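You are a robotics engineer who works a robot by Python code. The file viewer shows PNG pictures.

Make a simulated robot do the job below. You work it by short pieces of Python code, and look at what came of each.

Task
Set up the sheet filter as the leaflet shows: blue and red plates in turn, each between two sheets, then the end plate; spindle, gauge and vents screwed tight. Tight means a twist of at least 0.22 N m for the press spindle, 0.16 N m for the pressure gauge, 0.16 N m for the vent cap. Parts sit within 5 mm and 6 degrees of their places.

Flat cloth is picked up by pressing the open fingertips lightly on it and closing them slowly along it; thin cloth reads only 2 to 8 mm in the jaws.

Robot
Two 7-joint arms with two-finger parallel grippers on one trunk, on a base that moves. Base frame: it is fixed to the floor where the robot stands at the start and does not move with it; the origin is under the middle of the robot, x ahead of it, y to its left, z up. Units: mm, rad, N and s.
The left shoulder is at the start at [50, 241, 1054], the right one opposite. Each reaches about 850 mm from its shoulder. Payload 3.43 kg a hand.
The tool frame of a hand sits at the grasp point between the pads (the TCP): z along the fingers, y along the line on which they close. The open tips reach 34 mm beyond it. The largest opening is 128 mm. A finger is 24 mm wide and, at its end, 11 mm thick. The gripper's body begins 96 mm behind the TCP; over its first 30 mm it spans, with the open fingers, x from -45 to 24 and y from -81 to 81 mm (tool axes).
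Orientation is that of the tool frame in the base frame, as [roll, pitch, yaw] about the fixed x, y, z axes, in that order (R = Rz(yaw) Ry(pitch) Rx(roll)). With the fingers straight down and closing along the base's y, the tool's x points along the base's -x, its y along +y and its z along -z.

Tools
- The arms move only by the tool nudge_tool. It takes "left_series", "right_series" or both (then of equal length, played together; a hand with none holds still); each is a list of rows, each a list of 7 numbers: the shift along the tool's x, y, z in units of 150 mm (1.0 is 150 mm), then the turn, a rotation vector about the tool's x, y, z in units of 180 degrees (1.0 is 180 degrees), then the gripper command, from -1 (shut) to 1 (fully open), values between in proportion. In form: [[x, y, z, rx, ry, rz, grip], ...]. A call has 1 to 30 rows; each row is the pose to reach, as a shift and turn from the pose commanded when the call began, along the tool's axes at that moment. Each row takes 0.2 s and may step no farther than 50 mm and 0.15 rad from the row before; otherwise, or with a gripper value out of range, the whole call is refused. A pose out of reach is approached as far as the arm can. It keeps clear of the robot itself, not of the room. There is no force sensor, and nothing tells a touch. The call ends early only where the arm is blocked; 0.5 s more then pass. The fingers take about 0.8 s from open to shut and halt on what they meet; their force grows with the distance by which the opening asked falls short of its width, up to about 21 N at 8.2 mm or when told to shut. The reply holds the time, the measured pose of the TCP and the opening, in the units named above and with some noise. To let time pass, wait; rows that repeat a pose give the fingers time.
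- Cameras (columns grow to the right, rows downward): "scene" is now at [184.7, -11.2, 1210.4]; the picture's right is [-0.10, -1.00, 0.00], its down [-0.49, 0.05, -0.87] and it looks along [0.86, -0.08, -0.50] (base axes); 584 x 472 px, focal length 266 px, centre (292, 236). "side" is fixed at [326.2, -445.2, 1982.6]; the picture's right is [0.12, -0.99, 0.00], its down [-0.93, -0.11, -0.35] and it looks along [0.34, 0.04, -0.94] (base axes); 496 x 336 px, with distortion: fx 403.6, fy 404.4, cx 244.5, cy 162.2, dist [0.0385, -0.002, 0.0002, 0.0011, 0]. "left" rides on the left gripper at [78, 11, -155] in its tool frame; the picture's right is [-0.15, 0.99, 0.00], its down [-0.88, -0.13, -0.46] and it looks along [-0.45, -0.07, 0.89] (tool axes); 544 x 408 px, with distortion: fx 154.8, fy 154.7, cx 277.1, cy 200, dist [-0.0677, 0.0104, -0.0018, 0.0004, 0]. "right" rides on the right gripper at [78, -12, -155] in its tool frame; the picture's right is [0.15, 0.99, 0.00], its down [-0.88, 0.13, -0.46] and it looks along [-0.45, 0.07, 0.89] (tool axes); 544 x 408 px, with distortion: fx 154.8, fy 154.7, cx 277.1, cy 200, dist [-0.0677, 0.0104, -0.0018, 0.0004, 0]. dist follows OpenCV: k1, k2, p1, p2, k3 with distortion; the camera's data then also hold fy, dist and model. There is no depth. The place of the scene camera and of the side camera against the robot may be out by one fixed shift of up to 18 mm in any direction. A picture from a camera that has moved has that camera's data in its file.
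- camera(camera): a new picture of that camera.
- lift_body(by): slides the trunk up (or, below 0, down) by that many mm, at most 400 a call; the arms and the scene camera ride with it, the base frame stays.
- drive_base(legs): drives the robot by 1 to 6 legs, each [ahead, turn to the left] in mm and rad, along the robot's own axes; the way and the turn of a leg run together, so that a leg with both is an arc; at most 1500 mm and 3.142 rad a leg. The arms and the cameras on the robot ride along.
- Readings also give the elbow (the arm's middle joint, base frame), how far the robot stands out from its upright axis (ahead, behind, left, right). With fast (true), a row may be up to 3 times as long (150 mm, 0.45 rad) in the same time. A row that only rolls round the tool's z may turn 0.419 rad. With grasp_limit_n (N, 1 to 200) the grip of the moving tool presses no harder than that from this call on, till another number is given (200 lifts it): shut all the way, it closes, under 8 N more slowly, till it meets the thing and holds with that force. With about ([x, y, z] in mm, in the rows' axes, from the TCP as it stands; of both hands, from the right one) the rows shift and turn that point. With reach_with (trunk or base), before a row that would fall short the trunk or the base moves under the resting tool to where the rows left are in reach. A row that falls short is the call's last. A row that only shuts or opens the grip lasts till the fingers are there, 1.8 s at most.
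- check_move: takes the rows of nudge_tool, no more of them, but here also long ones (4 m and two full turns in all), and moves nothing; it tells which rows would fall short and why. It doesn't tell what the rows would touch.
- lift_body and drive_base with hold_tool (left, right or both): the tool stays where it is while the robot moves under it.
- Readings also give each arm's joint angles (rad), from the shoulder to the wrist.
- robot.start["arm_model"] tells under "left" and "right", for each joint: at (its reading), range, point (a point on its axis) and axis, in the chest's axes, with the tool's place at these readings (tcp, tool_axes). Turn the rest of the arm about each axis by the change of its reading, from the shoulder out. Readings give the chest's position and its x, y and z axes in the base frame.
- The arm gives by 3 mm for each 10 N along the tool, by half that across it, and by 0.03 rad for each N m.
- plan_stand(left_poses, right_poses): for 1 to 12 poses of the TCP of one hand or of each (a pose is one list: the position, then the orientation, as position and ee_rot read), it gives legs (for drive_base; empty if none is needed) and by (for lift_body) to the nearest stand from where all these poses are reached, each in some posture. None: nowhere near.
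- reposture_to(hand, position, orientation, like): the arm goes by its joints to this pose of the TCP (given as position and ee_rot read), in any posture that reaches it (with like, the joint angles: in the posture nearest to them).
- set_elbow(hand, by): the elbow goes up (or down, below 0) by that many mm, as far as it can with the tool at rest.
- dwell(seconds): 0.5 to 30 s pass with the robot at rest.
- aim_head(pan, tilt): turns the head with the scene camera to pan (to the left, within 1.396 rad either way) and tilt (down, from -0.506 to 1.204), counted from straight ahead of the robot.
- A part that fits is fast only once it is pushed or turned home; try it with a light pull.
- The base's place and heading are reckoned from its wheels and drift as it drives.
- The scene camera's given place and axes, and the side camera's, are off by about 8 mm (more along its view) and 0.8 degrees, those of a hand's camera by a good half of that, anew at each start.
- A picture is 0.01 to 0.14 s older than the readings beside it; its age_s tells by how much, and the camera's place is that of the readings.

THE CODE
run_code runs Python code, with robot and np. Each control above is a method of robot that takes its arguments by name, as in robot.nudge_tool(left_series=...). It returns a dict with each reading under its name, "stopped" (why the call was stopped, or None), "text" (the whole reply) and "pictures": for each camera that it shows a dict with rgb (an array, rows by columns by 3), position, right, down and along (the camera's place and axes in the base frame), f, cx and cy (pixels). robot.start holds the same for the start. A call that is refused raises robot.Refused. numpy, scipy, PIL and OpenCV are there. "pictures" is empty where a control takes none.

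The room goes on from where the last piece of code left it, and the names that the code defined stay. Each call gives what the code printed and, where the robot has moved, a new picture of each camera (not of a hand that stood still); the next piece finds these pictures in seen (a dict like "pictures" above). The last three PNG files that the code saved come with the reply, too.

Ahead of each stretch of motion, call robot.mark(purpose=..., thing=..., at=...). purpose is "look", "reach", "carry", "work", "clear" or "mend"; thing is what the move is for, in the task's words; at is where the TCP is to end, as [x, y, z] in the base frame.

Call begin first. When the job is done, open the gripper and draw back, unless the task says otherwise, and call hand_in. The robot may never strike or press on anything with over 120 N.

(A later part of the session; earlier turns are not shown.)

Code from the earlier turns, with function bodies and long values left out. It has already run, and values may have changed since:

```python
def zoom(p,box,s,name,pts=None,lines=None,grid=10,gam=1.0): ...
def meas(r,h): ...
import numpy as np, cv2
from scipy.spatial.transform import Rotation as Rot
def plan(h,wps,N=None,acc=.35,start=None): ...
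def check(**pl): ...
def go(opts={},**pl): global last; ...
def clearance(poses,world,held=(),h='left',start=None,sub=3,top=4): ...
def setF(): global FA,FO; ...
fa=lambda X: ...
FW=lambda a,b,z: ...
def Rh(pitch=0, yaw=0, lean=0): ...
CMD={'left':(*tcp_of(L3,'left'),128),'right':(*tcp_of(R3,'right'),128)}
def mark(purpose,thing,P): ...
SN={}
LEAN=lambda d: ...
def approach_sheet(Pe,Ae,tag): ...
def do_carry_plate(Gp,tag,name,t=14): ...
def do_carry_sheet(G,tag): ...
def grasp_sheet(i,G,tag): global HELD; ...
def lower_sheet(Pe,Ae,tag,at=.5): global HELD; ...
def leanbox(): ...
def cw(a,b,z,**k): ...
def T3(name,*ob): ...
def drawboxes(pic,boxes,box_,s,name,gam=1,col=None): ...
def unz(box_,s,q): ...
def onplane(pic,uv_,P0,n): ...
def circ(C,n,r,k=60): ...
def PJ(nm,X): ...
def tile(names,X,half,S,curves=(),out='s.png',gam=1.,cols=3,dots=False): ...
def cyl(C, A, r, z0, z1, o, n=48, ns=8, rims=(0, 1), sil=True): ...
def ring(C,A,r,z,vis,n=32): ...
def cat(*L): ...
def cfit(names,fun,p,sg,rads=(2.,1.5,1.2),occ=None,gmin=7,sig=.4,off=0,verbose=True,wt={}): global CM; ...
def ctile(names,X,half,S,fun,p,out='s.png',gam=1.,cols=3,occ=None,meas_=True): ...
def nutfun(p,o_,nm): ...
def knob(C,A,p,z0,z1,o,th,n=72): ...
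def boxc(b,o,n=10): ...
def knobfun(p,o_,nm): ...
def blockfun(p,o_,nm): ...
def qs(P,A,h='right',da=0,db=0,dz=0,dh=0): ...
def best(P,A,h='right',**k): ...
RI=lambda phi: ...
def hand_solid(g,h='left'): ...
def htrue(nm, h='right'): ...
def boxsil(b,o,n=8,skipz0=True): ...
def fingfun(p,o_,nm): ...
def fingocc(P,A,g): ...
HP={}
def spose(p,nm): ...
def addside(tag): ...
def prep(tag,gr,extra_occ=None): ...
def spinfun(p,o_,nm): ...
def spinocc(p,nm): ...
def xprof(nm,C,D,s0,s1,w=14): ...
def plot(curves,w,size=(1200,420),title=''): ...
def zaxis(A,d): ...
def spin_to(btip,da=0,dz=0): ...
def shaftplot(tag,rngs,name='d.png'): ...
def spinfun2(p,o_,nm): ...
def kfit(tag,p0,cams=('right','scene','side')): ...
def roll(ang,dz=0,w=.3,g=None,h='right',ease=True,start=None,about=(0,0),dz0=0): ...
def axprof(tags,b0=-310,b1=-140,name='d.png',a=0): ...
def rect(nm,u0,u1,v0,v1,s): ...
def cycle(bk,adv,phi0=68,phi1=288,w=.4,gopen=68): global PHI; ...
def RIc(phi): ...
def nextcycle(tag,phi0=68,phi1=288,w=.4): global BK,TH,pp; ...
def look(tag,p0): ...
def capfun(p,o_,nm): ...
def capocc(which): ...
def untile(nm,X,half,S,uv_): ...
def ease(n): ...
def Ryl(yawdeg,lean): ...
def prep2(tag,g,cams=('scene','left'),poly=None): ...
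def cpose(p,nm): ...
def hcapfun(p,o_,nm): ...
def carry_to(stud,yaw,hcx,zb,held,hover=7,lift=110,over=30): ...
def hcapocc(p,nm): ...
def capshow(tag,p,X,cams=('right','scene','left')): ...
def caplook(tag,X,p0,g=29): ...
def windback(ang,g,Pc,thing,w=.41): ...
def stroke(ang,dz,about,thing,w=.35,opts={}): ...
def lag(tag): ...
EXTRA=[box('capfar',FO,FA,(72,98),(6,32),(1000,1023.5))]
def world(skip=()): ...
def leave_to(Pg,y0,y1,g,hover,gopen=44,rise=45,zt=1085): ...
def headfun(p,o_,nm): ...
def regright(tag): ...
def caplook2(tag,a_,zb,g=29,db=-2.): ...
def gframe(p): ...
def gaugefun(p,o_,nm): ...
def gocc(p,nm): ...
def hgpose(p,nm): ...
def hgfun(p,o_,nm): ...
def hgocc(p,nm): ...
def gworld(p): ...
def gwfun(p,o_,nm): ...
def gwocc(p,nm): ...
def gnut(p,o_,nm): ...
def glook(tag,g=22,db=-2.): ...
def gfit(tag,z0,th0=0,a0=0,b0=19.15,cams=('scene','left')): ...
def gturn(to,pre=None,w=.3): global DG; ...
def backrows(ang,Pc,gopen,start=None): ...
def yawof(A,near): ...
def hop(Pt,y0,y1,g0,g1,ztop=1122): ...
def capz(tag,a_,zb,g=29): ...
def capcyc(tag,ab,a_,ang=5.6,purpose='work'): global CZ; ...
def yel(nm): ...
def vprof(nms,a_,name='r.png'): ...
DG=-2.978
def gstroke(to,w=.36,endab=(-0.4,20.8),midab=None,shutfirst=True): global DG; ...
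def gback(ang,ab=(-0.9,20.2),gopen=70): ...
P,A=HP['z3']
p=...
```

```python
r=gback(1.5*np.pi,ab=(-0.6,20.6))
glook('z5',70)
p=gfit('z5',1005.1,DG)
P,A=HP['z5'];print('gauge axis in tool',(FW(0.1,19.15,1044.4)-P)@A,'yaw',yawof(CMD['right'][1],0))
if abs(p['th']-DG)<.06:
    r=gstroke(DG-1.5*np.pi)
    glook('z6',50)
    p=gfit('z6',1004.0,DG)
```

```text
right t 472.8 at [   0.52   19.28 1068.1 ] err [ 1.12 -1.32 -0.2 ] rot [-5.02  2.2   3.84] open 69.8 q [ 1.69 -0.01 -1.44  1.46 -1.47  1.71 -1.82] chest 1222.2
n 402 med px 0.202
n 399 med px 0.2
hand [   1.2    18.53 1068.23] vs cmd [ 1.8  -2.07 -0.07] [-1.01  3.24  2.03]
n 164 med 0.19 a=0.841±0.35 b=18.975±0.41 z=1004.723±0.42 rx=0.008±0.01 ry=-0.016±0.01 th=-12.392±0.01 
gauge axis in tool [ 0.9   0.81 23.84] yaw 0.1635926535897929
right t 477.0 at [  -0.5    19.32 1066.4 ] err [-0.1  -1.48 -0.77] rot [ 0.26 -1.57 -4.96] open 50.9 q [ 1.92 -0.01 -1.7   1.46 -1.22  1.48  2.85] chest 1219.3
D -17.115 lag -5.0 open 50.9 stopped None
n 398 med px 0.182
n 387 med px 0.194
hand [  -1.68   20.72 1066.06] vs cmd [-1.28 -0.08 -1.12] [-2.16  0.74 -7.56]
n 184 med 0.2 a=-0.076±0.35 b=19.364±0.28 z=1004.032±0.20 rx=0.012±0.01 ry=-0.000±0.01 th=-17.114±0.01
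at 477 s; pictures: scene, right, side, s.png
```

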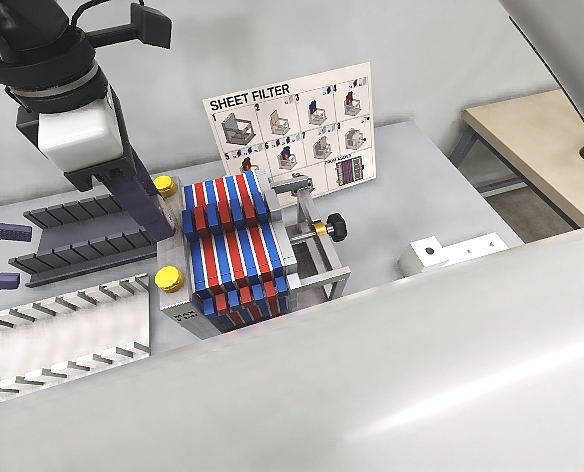

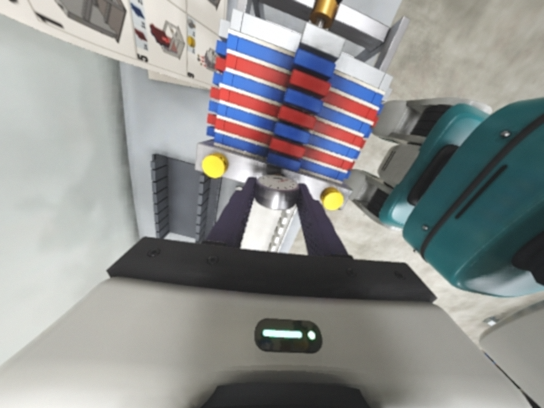

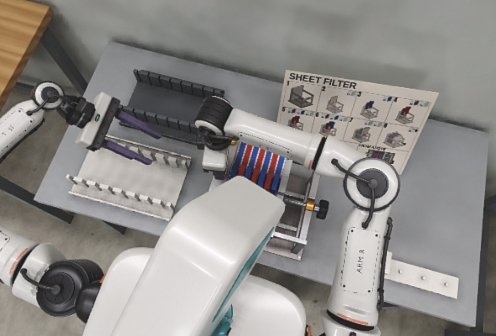

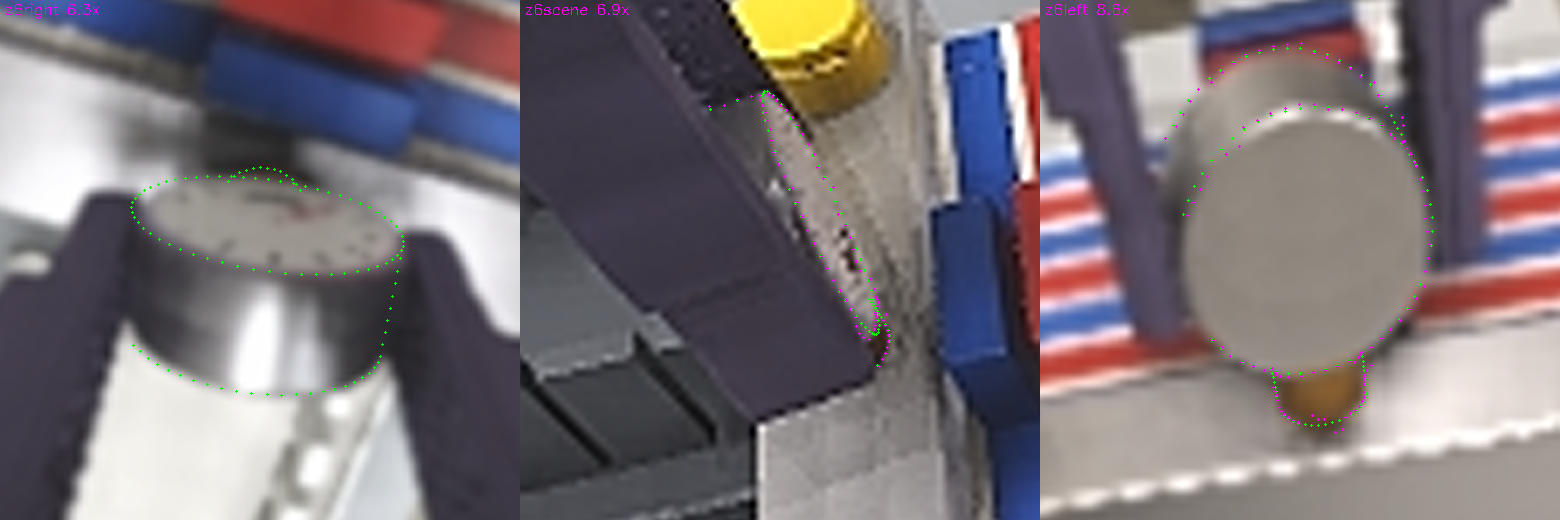

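```python
r=gback(1.5*np.pi,ab=(-0.8,20.8))
glook('z7',70)
p=gfit('z7',1004.0,DG)
P,A=HP['z7'];print('gauge axis in tool',(FW(0.1,19.15,1043.3)-P)@A,'yaw',yawof(CMD['right'][1],0))
assert abs(p['th']-DG)<.06
r=gstroke(-18.1,w=.3,endab=(-1.2,21.1))
for to in (-18.35,-18.6,-18.8):
    if r['right_opening']>24.3: break
    r=gstroke(to,w=.25,endab=(-1.3,21.2),shutfirst=False)
glook('z8',23)
p=gfit('z8',1003.5,DG);print(lag('z8'))
```

```text
right t 480.5 at [  -0.02   18.89 1066.7 ] err [ 0.78 -1.91 -0.47] rot [-1.57 -0.26  3.83] open 69.7 q [ 1.69 -0.02 -1.44  1.46 -1.47  1.71 -1.82] chest 1219.3
n 393 med px 0.191
n 393 med px 0.184
hand [  -0.68   20.85 1065.89] vs cmd [ 0.12  0.05 -1.29] [-1.18  1.12  1.75]
n 181 med 0.28 a=-0.353±0.38 b=19.134±0.28 z=1003.421±0.32 rx=0.009±0.01 ry=0.011±0.01 th=-17.102±0.01 
gauge axis in tool [-0.52 -1.78 22.59] yaw 0.1635926535897929
right t 482.9 at [  -0.14   20.19 1066.5 ] err [ 1.06 -0.91 -0.44] rot [-3.23  0.54 -1.52] open 23.3 q [ 1.72 -0.01 -1.47  1.46 -1.44  1.69 -0.83] chest 1219.3
D -18.1 lag -1.5 open 23.3 stopped None
right t 483.7 at [  -0.14   20.19 1066.5 ] err [ 1.16 -1.01 -0.38] rot [-2.52  0.44 -0.52] open 23.3 q [ 1.72 -0.01 -1.48  1.46 -1.43  1.68 -0.58] chest 1219.3
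D -18.35 lag -0.5 open 23.3 stopped None
right t 484.4 at [  -0.12   20.09 1066.4 ] err [ 1.18 -1.11 -0.42] rot [-1.61  2.27 -2.52] open 23.3 q [ 1.73 -0.01 -1.49  1.46 -1.42  1.67 -0.33] chest 1219.3
D -18.6 lag -2.5 open 23.3 stopped None
right t 485.1 at [  -0.04   20.2  1066.3 ] err [ 1.26 -1.   -0.47] rot [-4.13  2.39  1.48] open 23.3 q [ 1.74 -0.01 -1.5   1.46 -1.41  1.66 -0.14] chest 1219.4
D -18.8 lag 1.5 open 23.3 stopped None
n 390 med px 0.185
n 391 med px 0.194
hand [   1.6    18.83 1065.37] vs cmd [ 2.9  -2.37 -1.4 ] [-0.7  -0.85  0.8 ]
n 145 med 0.2 a=0.332±0.37 b=19.336±0.46 z=1002.528±0.31 rx=0.002±0.01 ry=-0.005±0.01 th=-18.790±0.01 
[0.8, 1.5, 0.8]
at 485 s; pictures: scene, right, side, s.png
```

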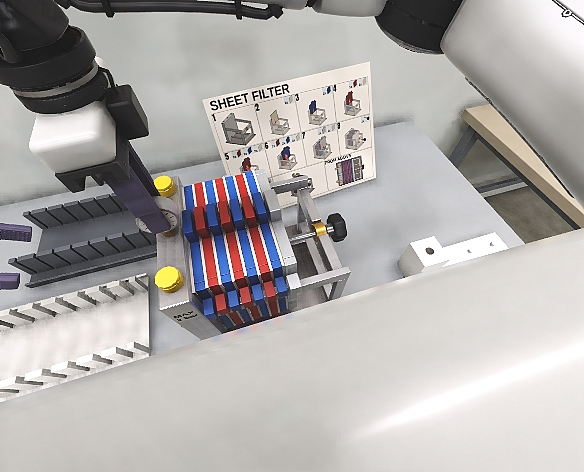

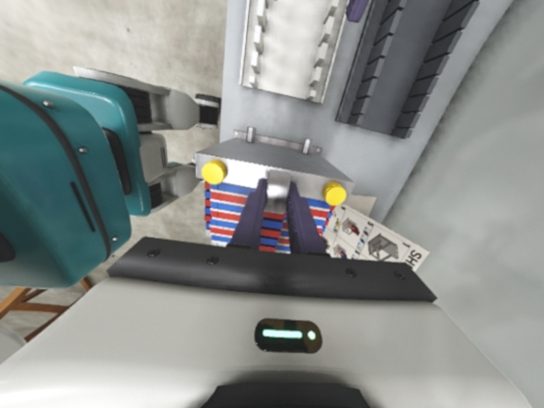

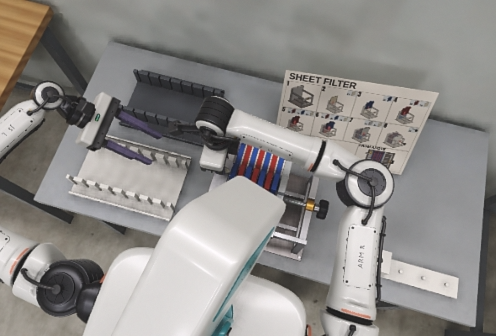

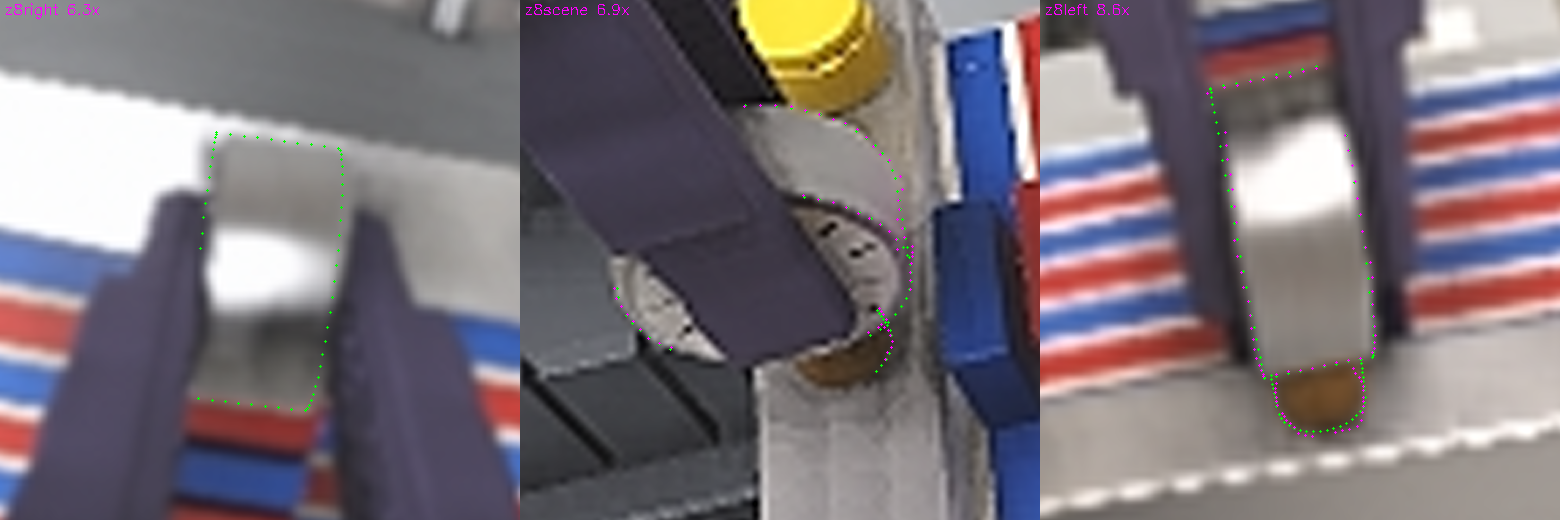

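```python
for to in (-19.0,-19.15,-19.3,-19.5,-19.7):
    r=gstroke(to,w=.25,endab=(-1.4,21.2),shutfirst=False)
    if r['right_opening']>23.9: break
glook('z9',23)
p=gfit('z9',1003.0,DG);print(lag('z9'))
```

```text
right t 485.8 at [  -0.12   20.09 1066.3 ] err [ 1.28 -1.11 -0.43] rot [ 0.75 -1.72  1.48] open 23.2 q [ 1.75 -0.01 -1.5   1.47 -1.41  1.65  0.06] chest 1219.3
D -19.0 lag 1.5 open 23.2 stopped None
right t 486.4 at [  -0.23   20.17 1066.3 ] err [ 1.17 -1.03 -0.39] rot [-0.68 -5.64  8.48] open 23.2 q [ 1.75 -0.01 -1.51  1.47 -1.4   1.65  0.21] chest 1219.3
D -19.15 lag 8.5 open 23.2 stopped None
right t 487.4 at [  -0.14   20.19 1066.2 ] err [ 1.26 -1.01 -0.45] rot [ 0.27 -4.1  16.48] open 23.7 q [ 1.76 -0.01 -1.52  1.47 -1.4   1.64  0.35] chest 1219.9
D -19.3 lag 16.5 open 23.7 stopped None
right t 488.1 at [  -0.05   20.3  1066.2 ] err [ 1.35 -0.9  -0.41] rot [-0.52 -4.08 31.48] open 29.0 q [ 1.76 -0.01 -1.52  1.47 -1.39  1.63  0.53] chest 1219.8
D -19.5 lag 31.5 open 29.0 stopped None
n 389 med px 0.181
n 388 med px 0.194
hand [   1.98   19.07 1066.36] vs cmd [ 3.38 -2.13 -0.25] [ 0.25 -6.34 31.29]
n 175 med 0.27 a=0.091±0.31 b=19.059±0.33 z=1003.068±0.29 rx=0.006±0.01 ry=-0.010±0.01 th=-19.325±0.01 
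[31.3, 31.5, 31.3]
at 488 s; pictures: scene, right, side, s.png
```

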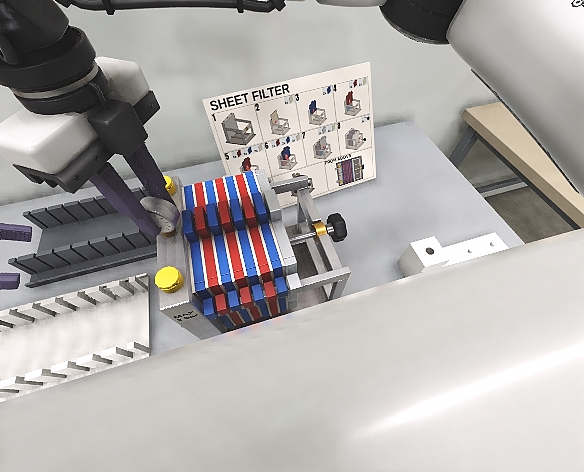

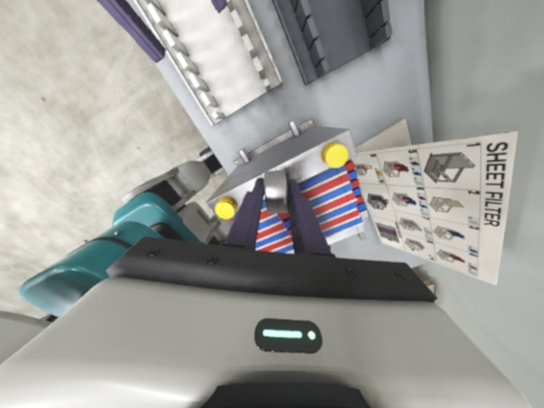

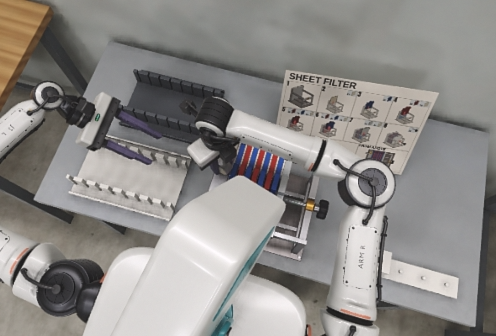

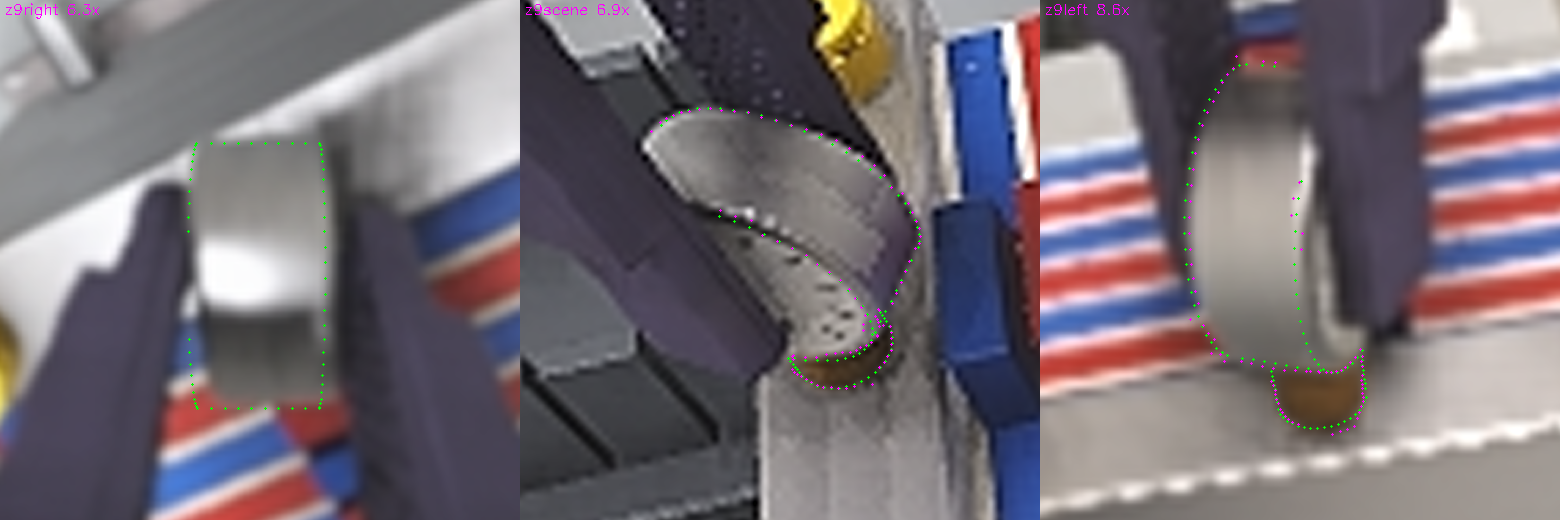

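```python
P0,A0,_=CMD['right'];y0=yawof(A0,-2.2);print(y0,fa(P0))
y1=-1.6;Y=lambda f:Rh(0,y0+(y1-y0)*f,0)
p1=[(P0,A0,64)]
Pe=FW(-10,-330,1150)
wps=[dict(P=P0+[0,0,25],A=A0,v=25),dict(P=np.r_[P0[:2],1150],A=Y(.05),r=30),dict(P=Pe,A=Y(1))]
p2=plan('right',wps,start=p1[0])
for p_ in p1+p2: print(np.round(fa(p_[0]),1),round(yawof(p_[1],-2),2),round(p_[2],1))
print(clearance(p2,world(skip=('gaugeon',)),(),h='right',start=p1[0]))
print(clearance(p2,world(),(),h='right',start=p1[0]))
print(check(right=p1+p2))
```

```text
-2.2212404052561383 [  -1.4    21.2  1066.61]
[  -1.4   21.2 1066.6] -2.22 64
[  -1.4   21.2 1074.7] -2.22 64.0
[  -1.4   21.2 1097.6] -2.22 64.0
[  -1.5   19.1 1133.7] -2.2 64.0
[  -2.4  -21.  1150. ] -2.12 64.0
[  -3.6  -68.2 1150. ] -2.04 64.0
[  -4.7 -115.4 1150. ] -1.96 64.0
[  -5.9 -162.6 1150. ] -1.88 64.0
[  -7.1 -209.8 1150. ] -1.8 64.0
[  -8.2 -257.  1150. ] -1.72 64.0
[  -9.2 -297.5 1150. ] -1.65 64.0
[  -9.8 -321.9 1150. ] -1.61 64.0
[ -10. -330. 1150.] -1.6 64.0
[(('tip', 'packtab'), 21.3, 0), (('tip', 'stud'), 30.1, 0), (('tip', 'capnear'), 31.4, 0), (('tip', 'capfar'), 33.7, 0)]
[(('tip', 'gaugeon'), 2.9, 0), (('finger', 'gaugeon'), 2.9, 0), (('tip', 'packtab'), 21.3, 0), (('tip', 'stud'), 30.1, 0)]
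every row is in reach
at 488 s; pictures: scene, side
```

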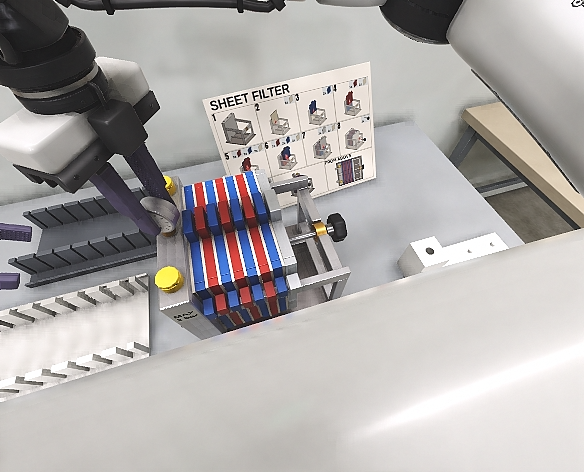

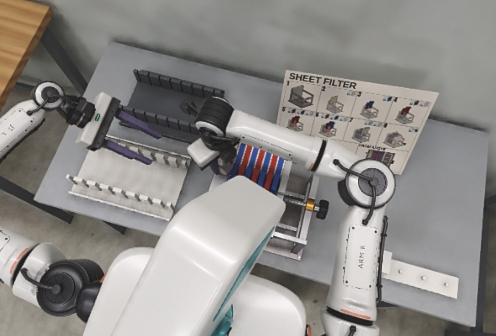

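```python
mark('clear','pressure gauge',Pe);r=go(right=p1+p2);print(r['stopped'],r['right_opening'])
glook('zz',64)
p=gfit('zz',1003.2,-19.3)
o=SN['zz']['pics']
zoom(o['scene'],(135,150,365,350),5,'f1.png',grid=0)
zoom(o['left'],(170,110,390,300),5,'f2.png',grid=0)
```

```text
right t 491.5 at [  -8.35 -330.79 1150.4 ] err [ 1.65 -0.79  0.4 ] rot [5.01 0.45 2.24] open 63.9 q [ 1.95  1.03 -1.48  1.92 -1.23  1.88 -0.58] chest 1221.1
None 63.9
n 420 med px 0.188
n 429 med px 0.214
hand [  -7.61 -332.85 1149.81] vs cmd [ 2.39 -2.85 -0.19] [ 3.95 -1.75 -1.07]
n 256 med 0.21 a=0.136±0.25 b=19.079±0.32 z=1003.162±0.21 rx=0.006±0.01 ry=-0.006±0.01 th=-19.249±0.01
at 492 s; pictures: scene, right, side, s.png, f1.png, f2.png
```

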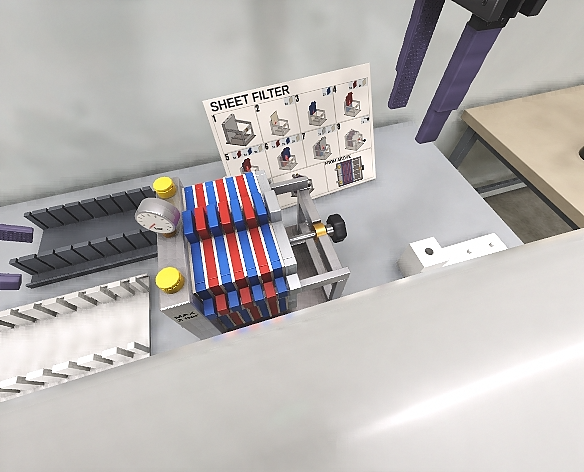

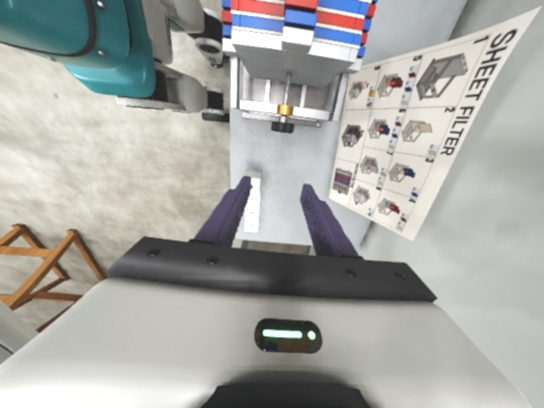

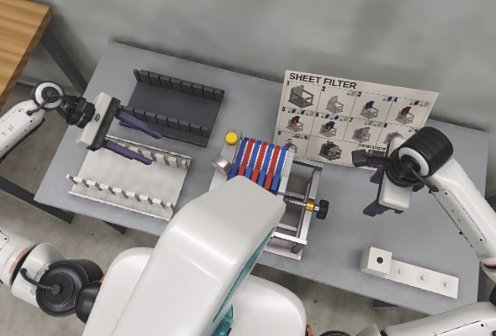

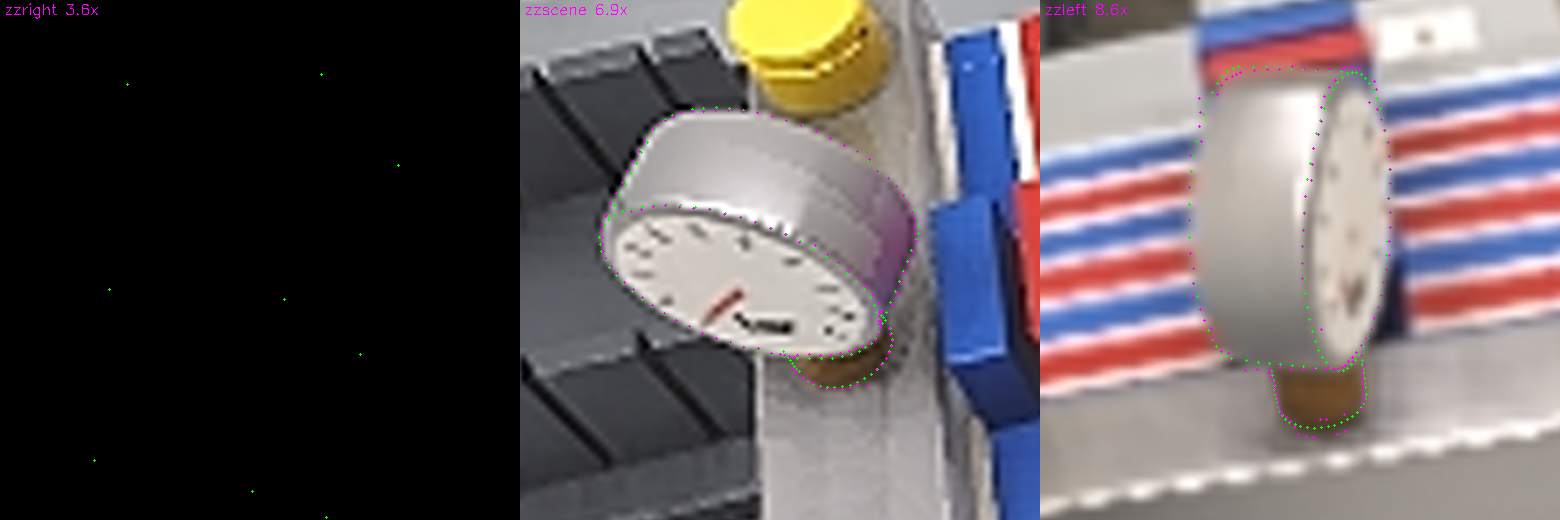

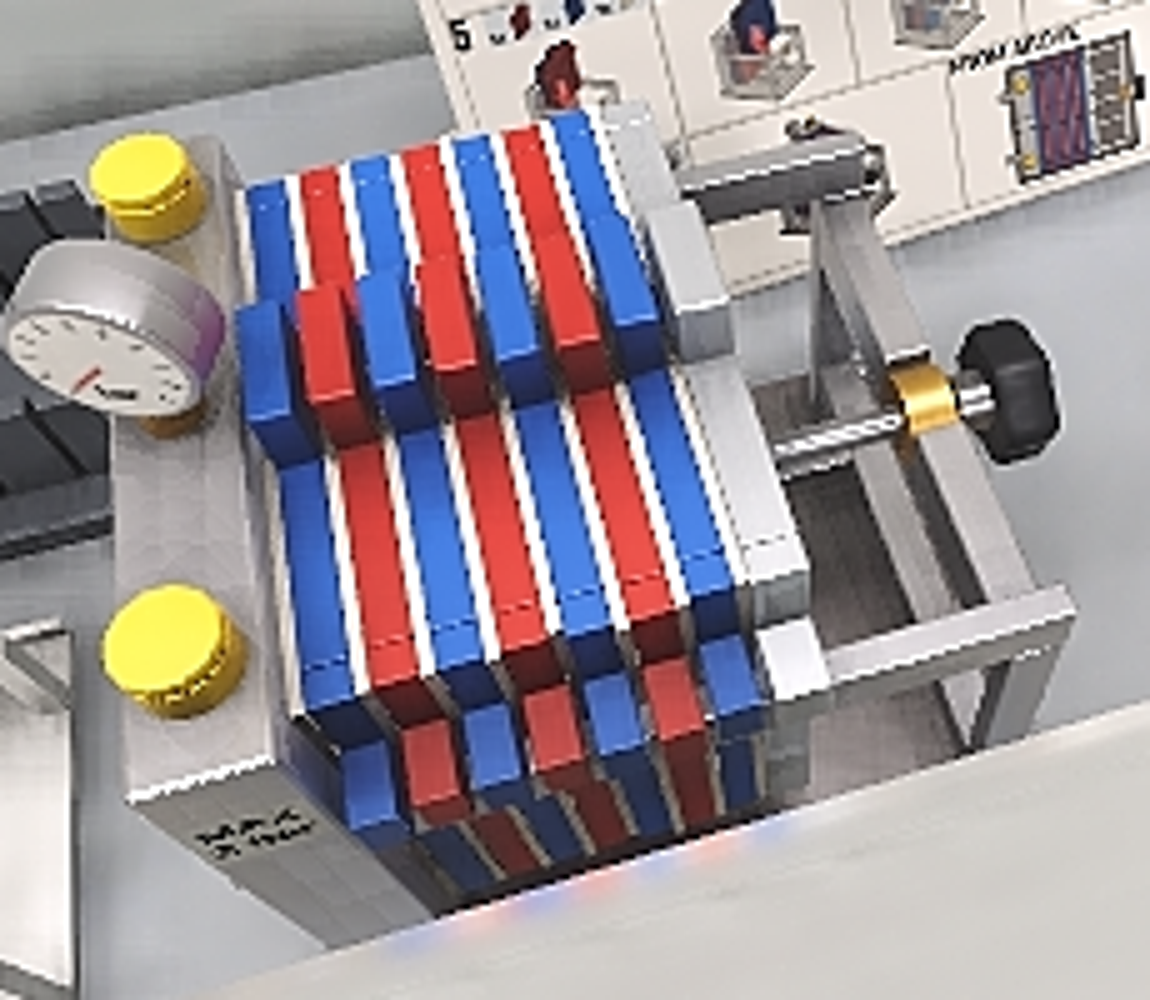

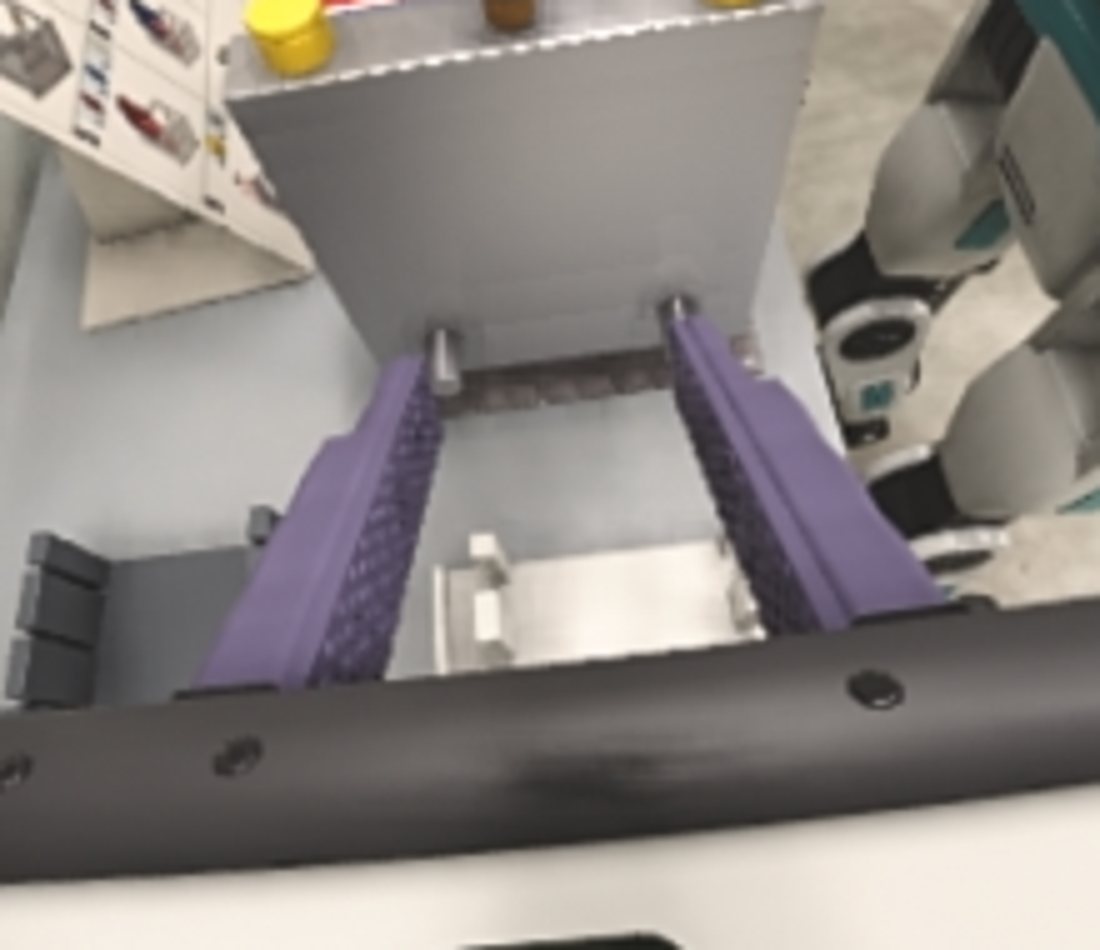

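```python
robot.dwell(seconds=3)
glook('zy',64)
for t in ('zz','zy'):
    p=gfit(t,1003.2,-19.25)
for a_ in (85,-85):
    q=cfit(['zyscene','zyleft'],capfun,dict(a=a_-.15,b=19.15,z=1003.3+18.15,rx=0,ry=0,R=14.6,H=18.15),dict(z=3,a=1,b=1,rx=.02,ry=.02),occ=[EXTRA[-1]],rads=(2,1.5,1.2))
    print(a_,'bottom',round(q['z']-18.15,2))
o=SN['zy']['pics']
zoom(o['scene'],(195,55,385,215),7,'f1.png',grid=0)
zoom(o['left'],(180,10,380,150),6,'f2.png',grid=0)
zoom(o['right'],(210,0,390,150),6,'f3.png',grid=0)
```

```text
n 429 med px 0.194
n 424 med px 0.191
hand [  -8.31 -331.96 1150.62] vs cmd [ 1.69 -1.96  0.62] [ 3.66 -0.53 -1.65]
n 261 med 0.22 a=0.116±0.25 b=19.103±0.32 z=1003.183±0.21 rx=0.007±0.01 ry=-0.007±0.01 th=-19.243±0.01 
n 261 med 0.24 a=0.037±0.25 b=19.016±0.32 z=1003.190±0.21 rx=0.006±0.01 ry=-0.006±0.01 th=-19.244±0.01 
n 111 med 0.18 z=1021.441±0.28 a=84.826±0.30 b=19.032±0.24 rx=-0.005±0.02 ry=-0.005±0.01 
85 bottom 1003.29
n 127 med 0.2 z=1021.415±0.24 a=-85.167±0.20 b=18.907±0.19 rx=-0.018±0.01 ry=0.003±0.01 
-85 bottom 1003.27
at 495 s; pictures: scene, side, f1.png, f2.png, f3.png
```

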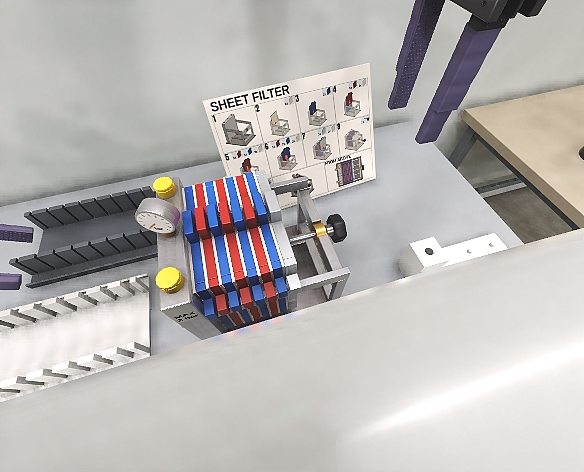

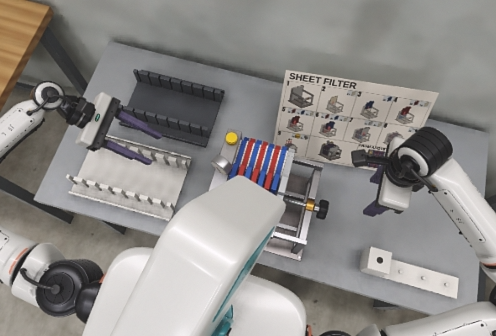

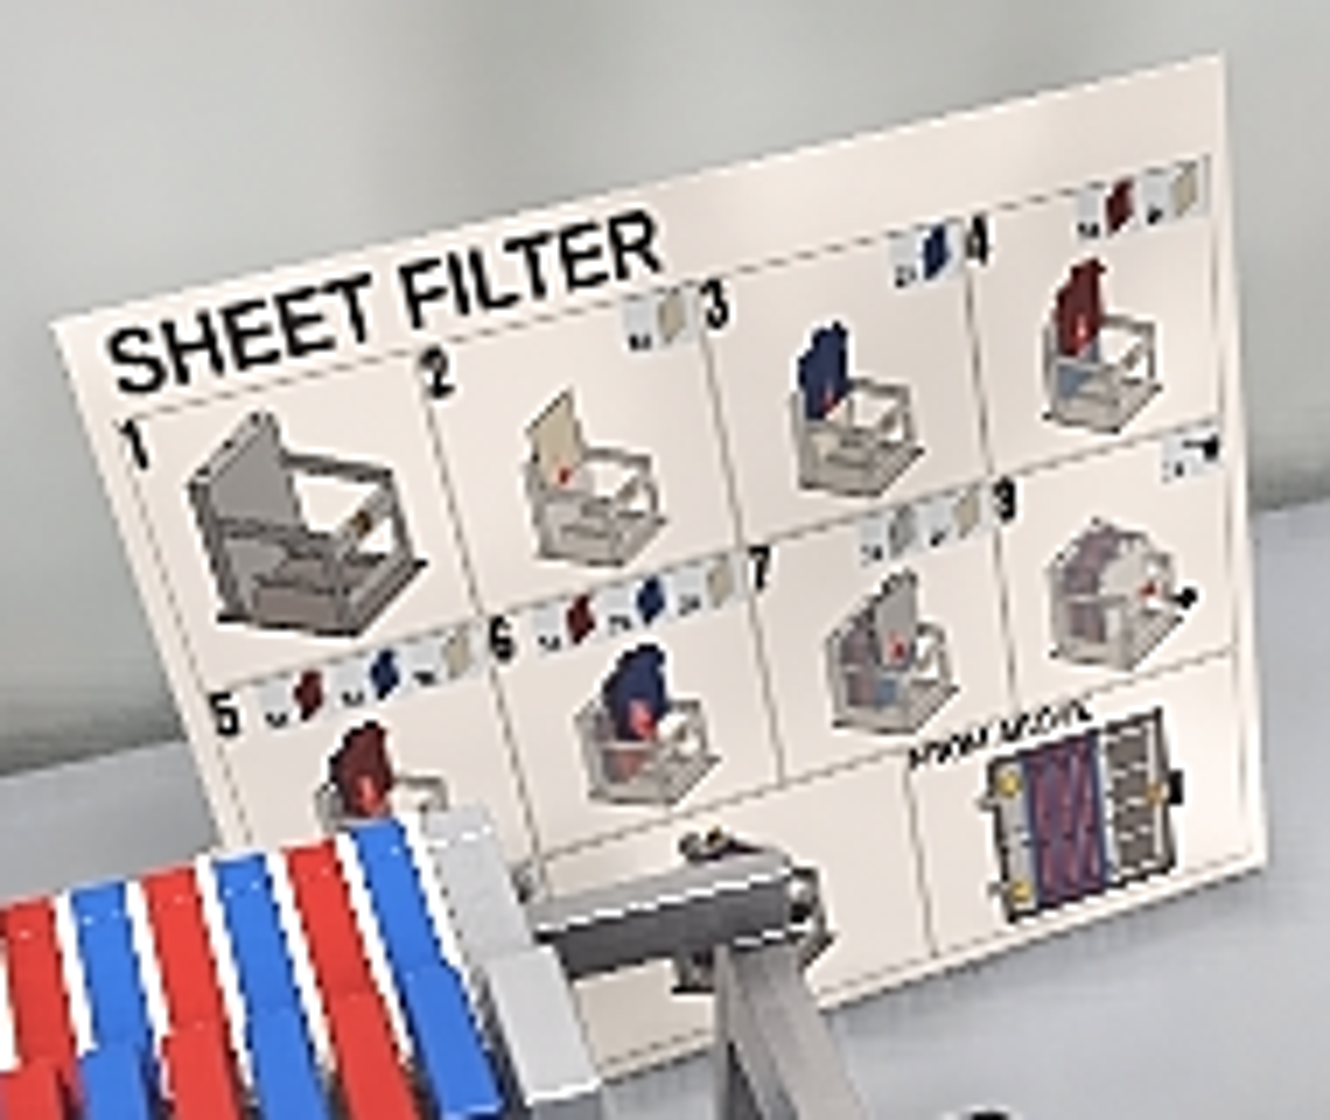

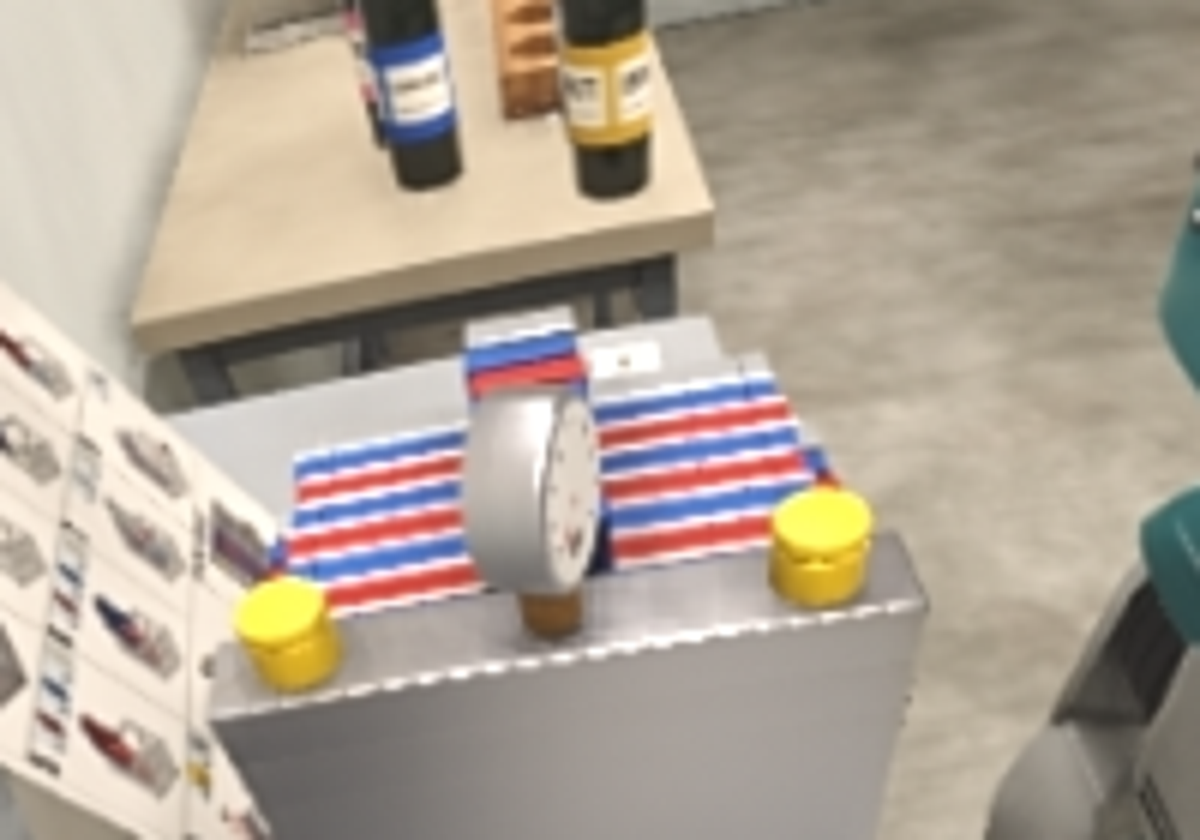

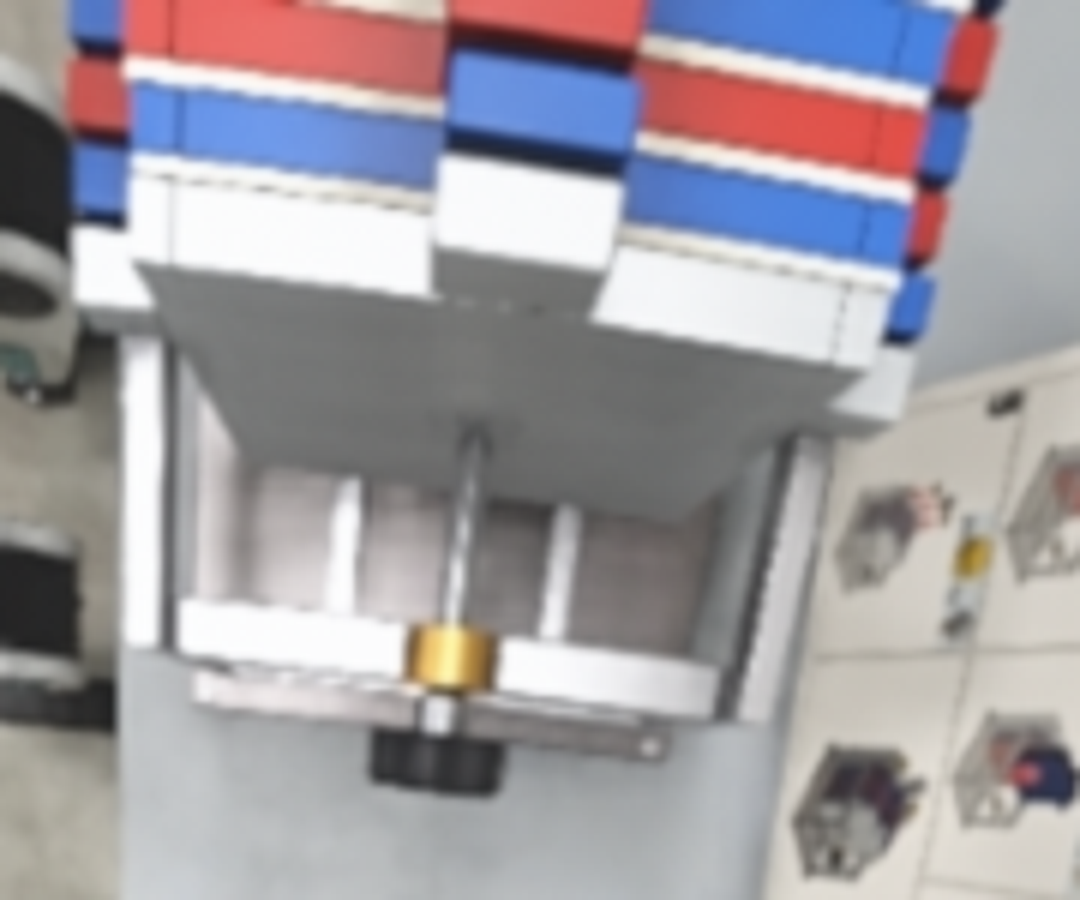

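Request:
hand_in()

```text
Handed in.
```

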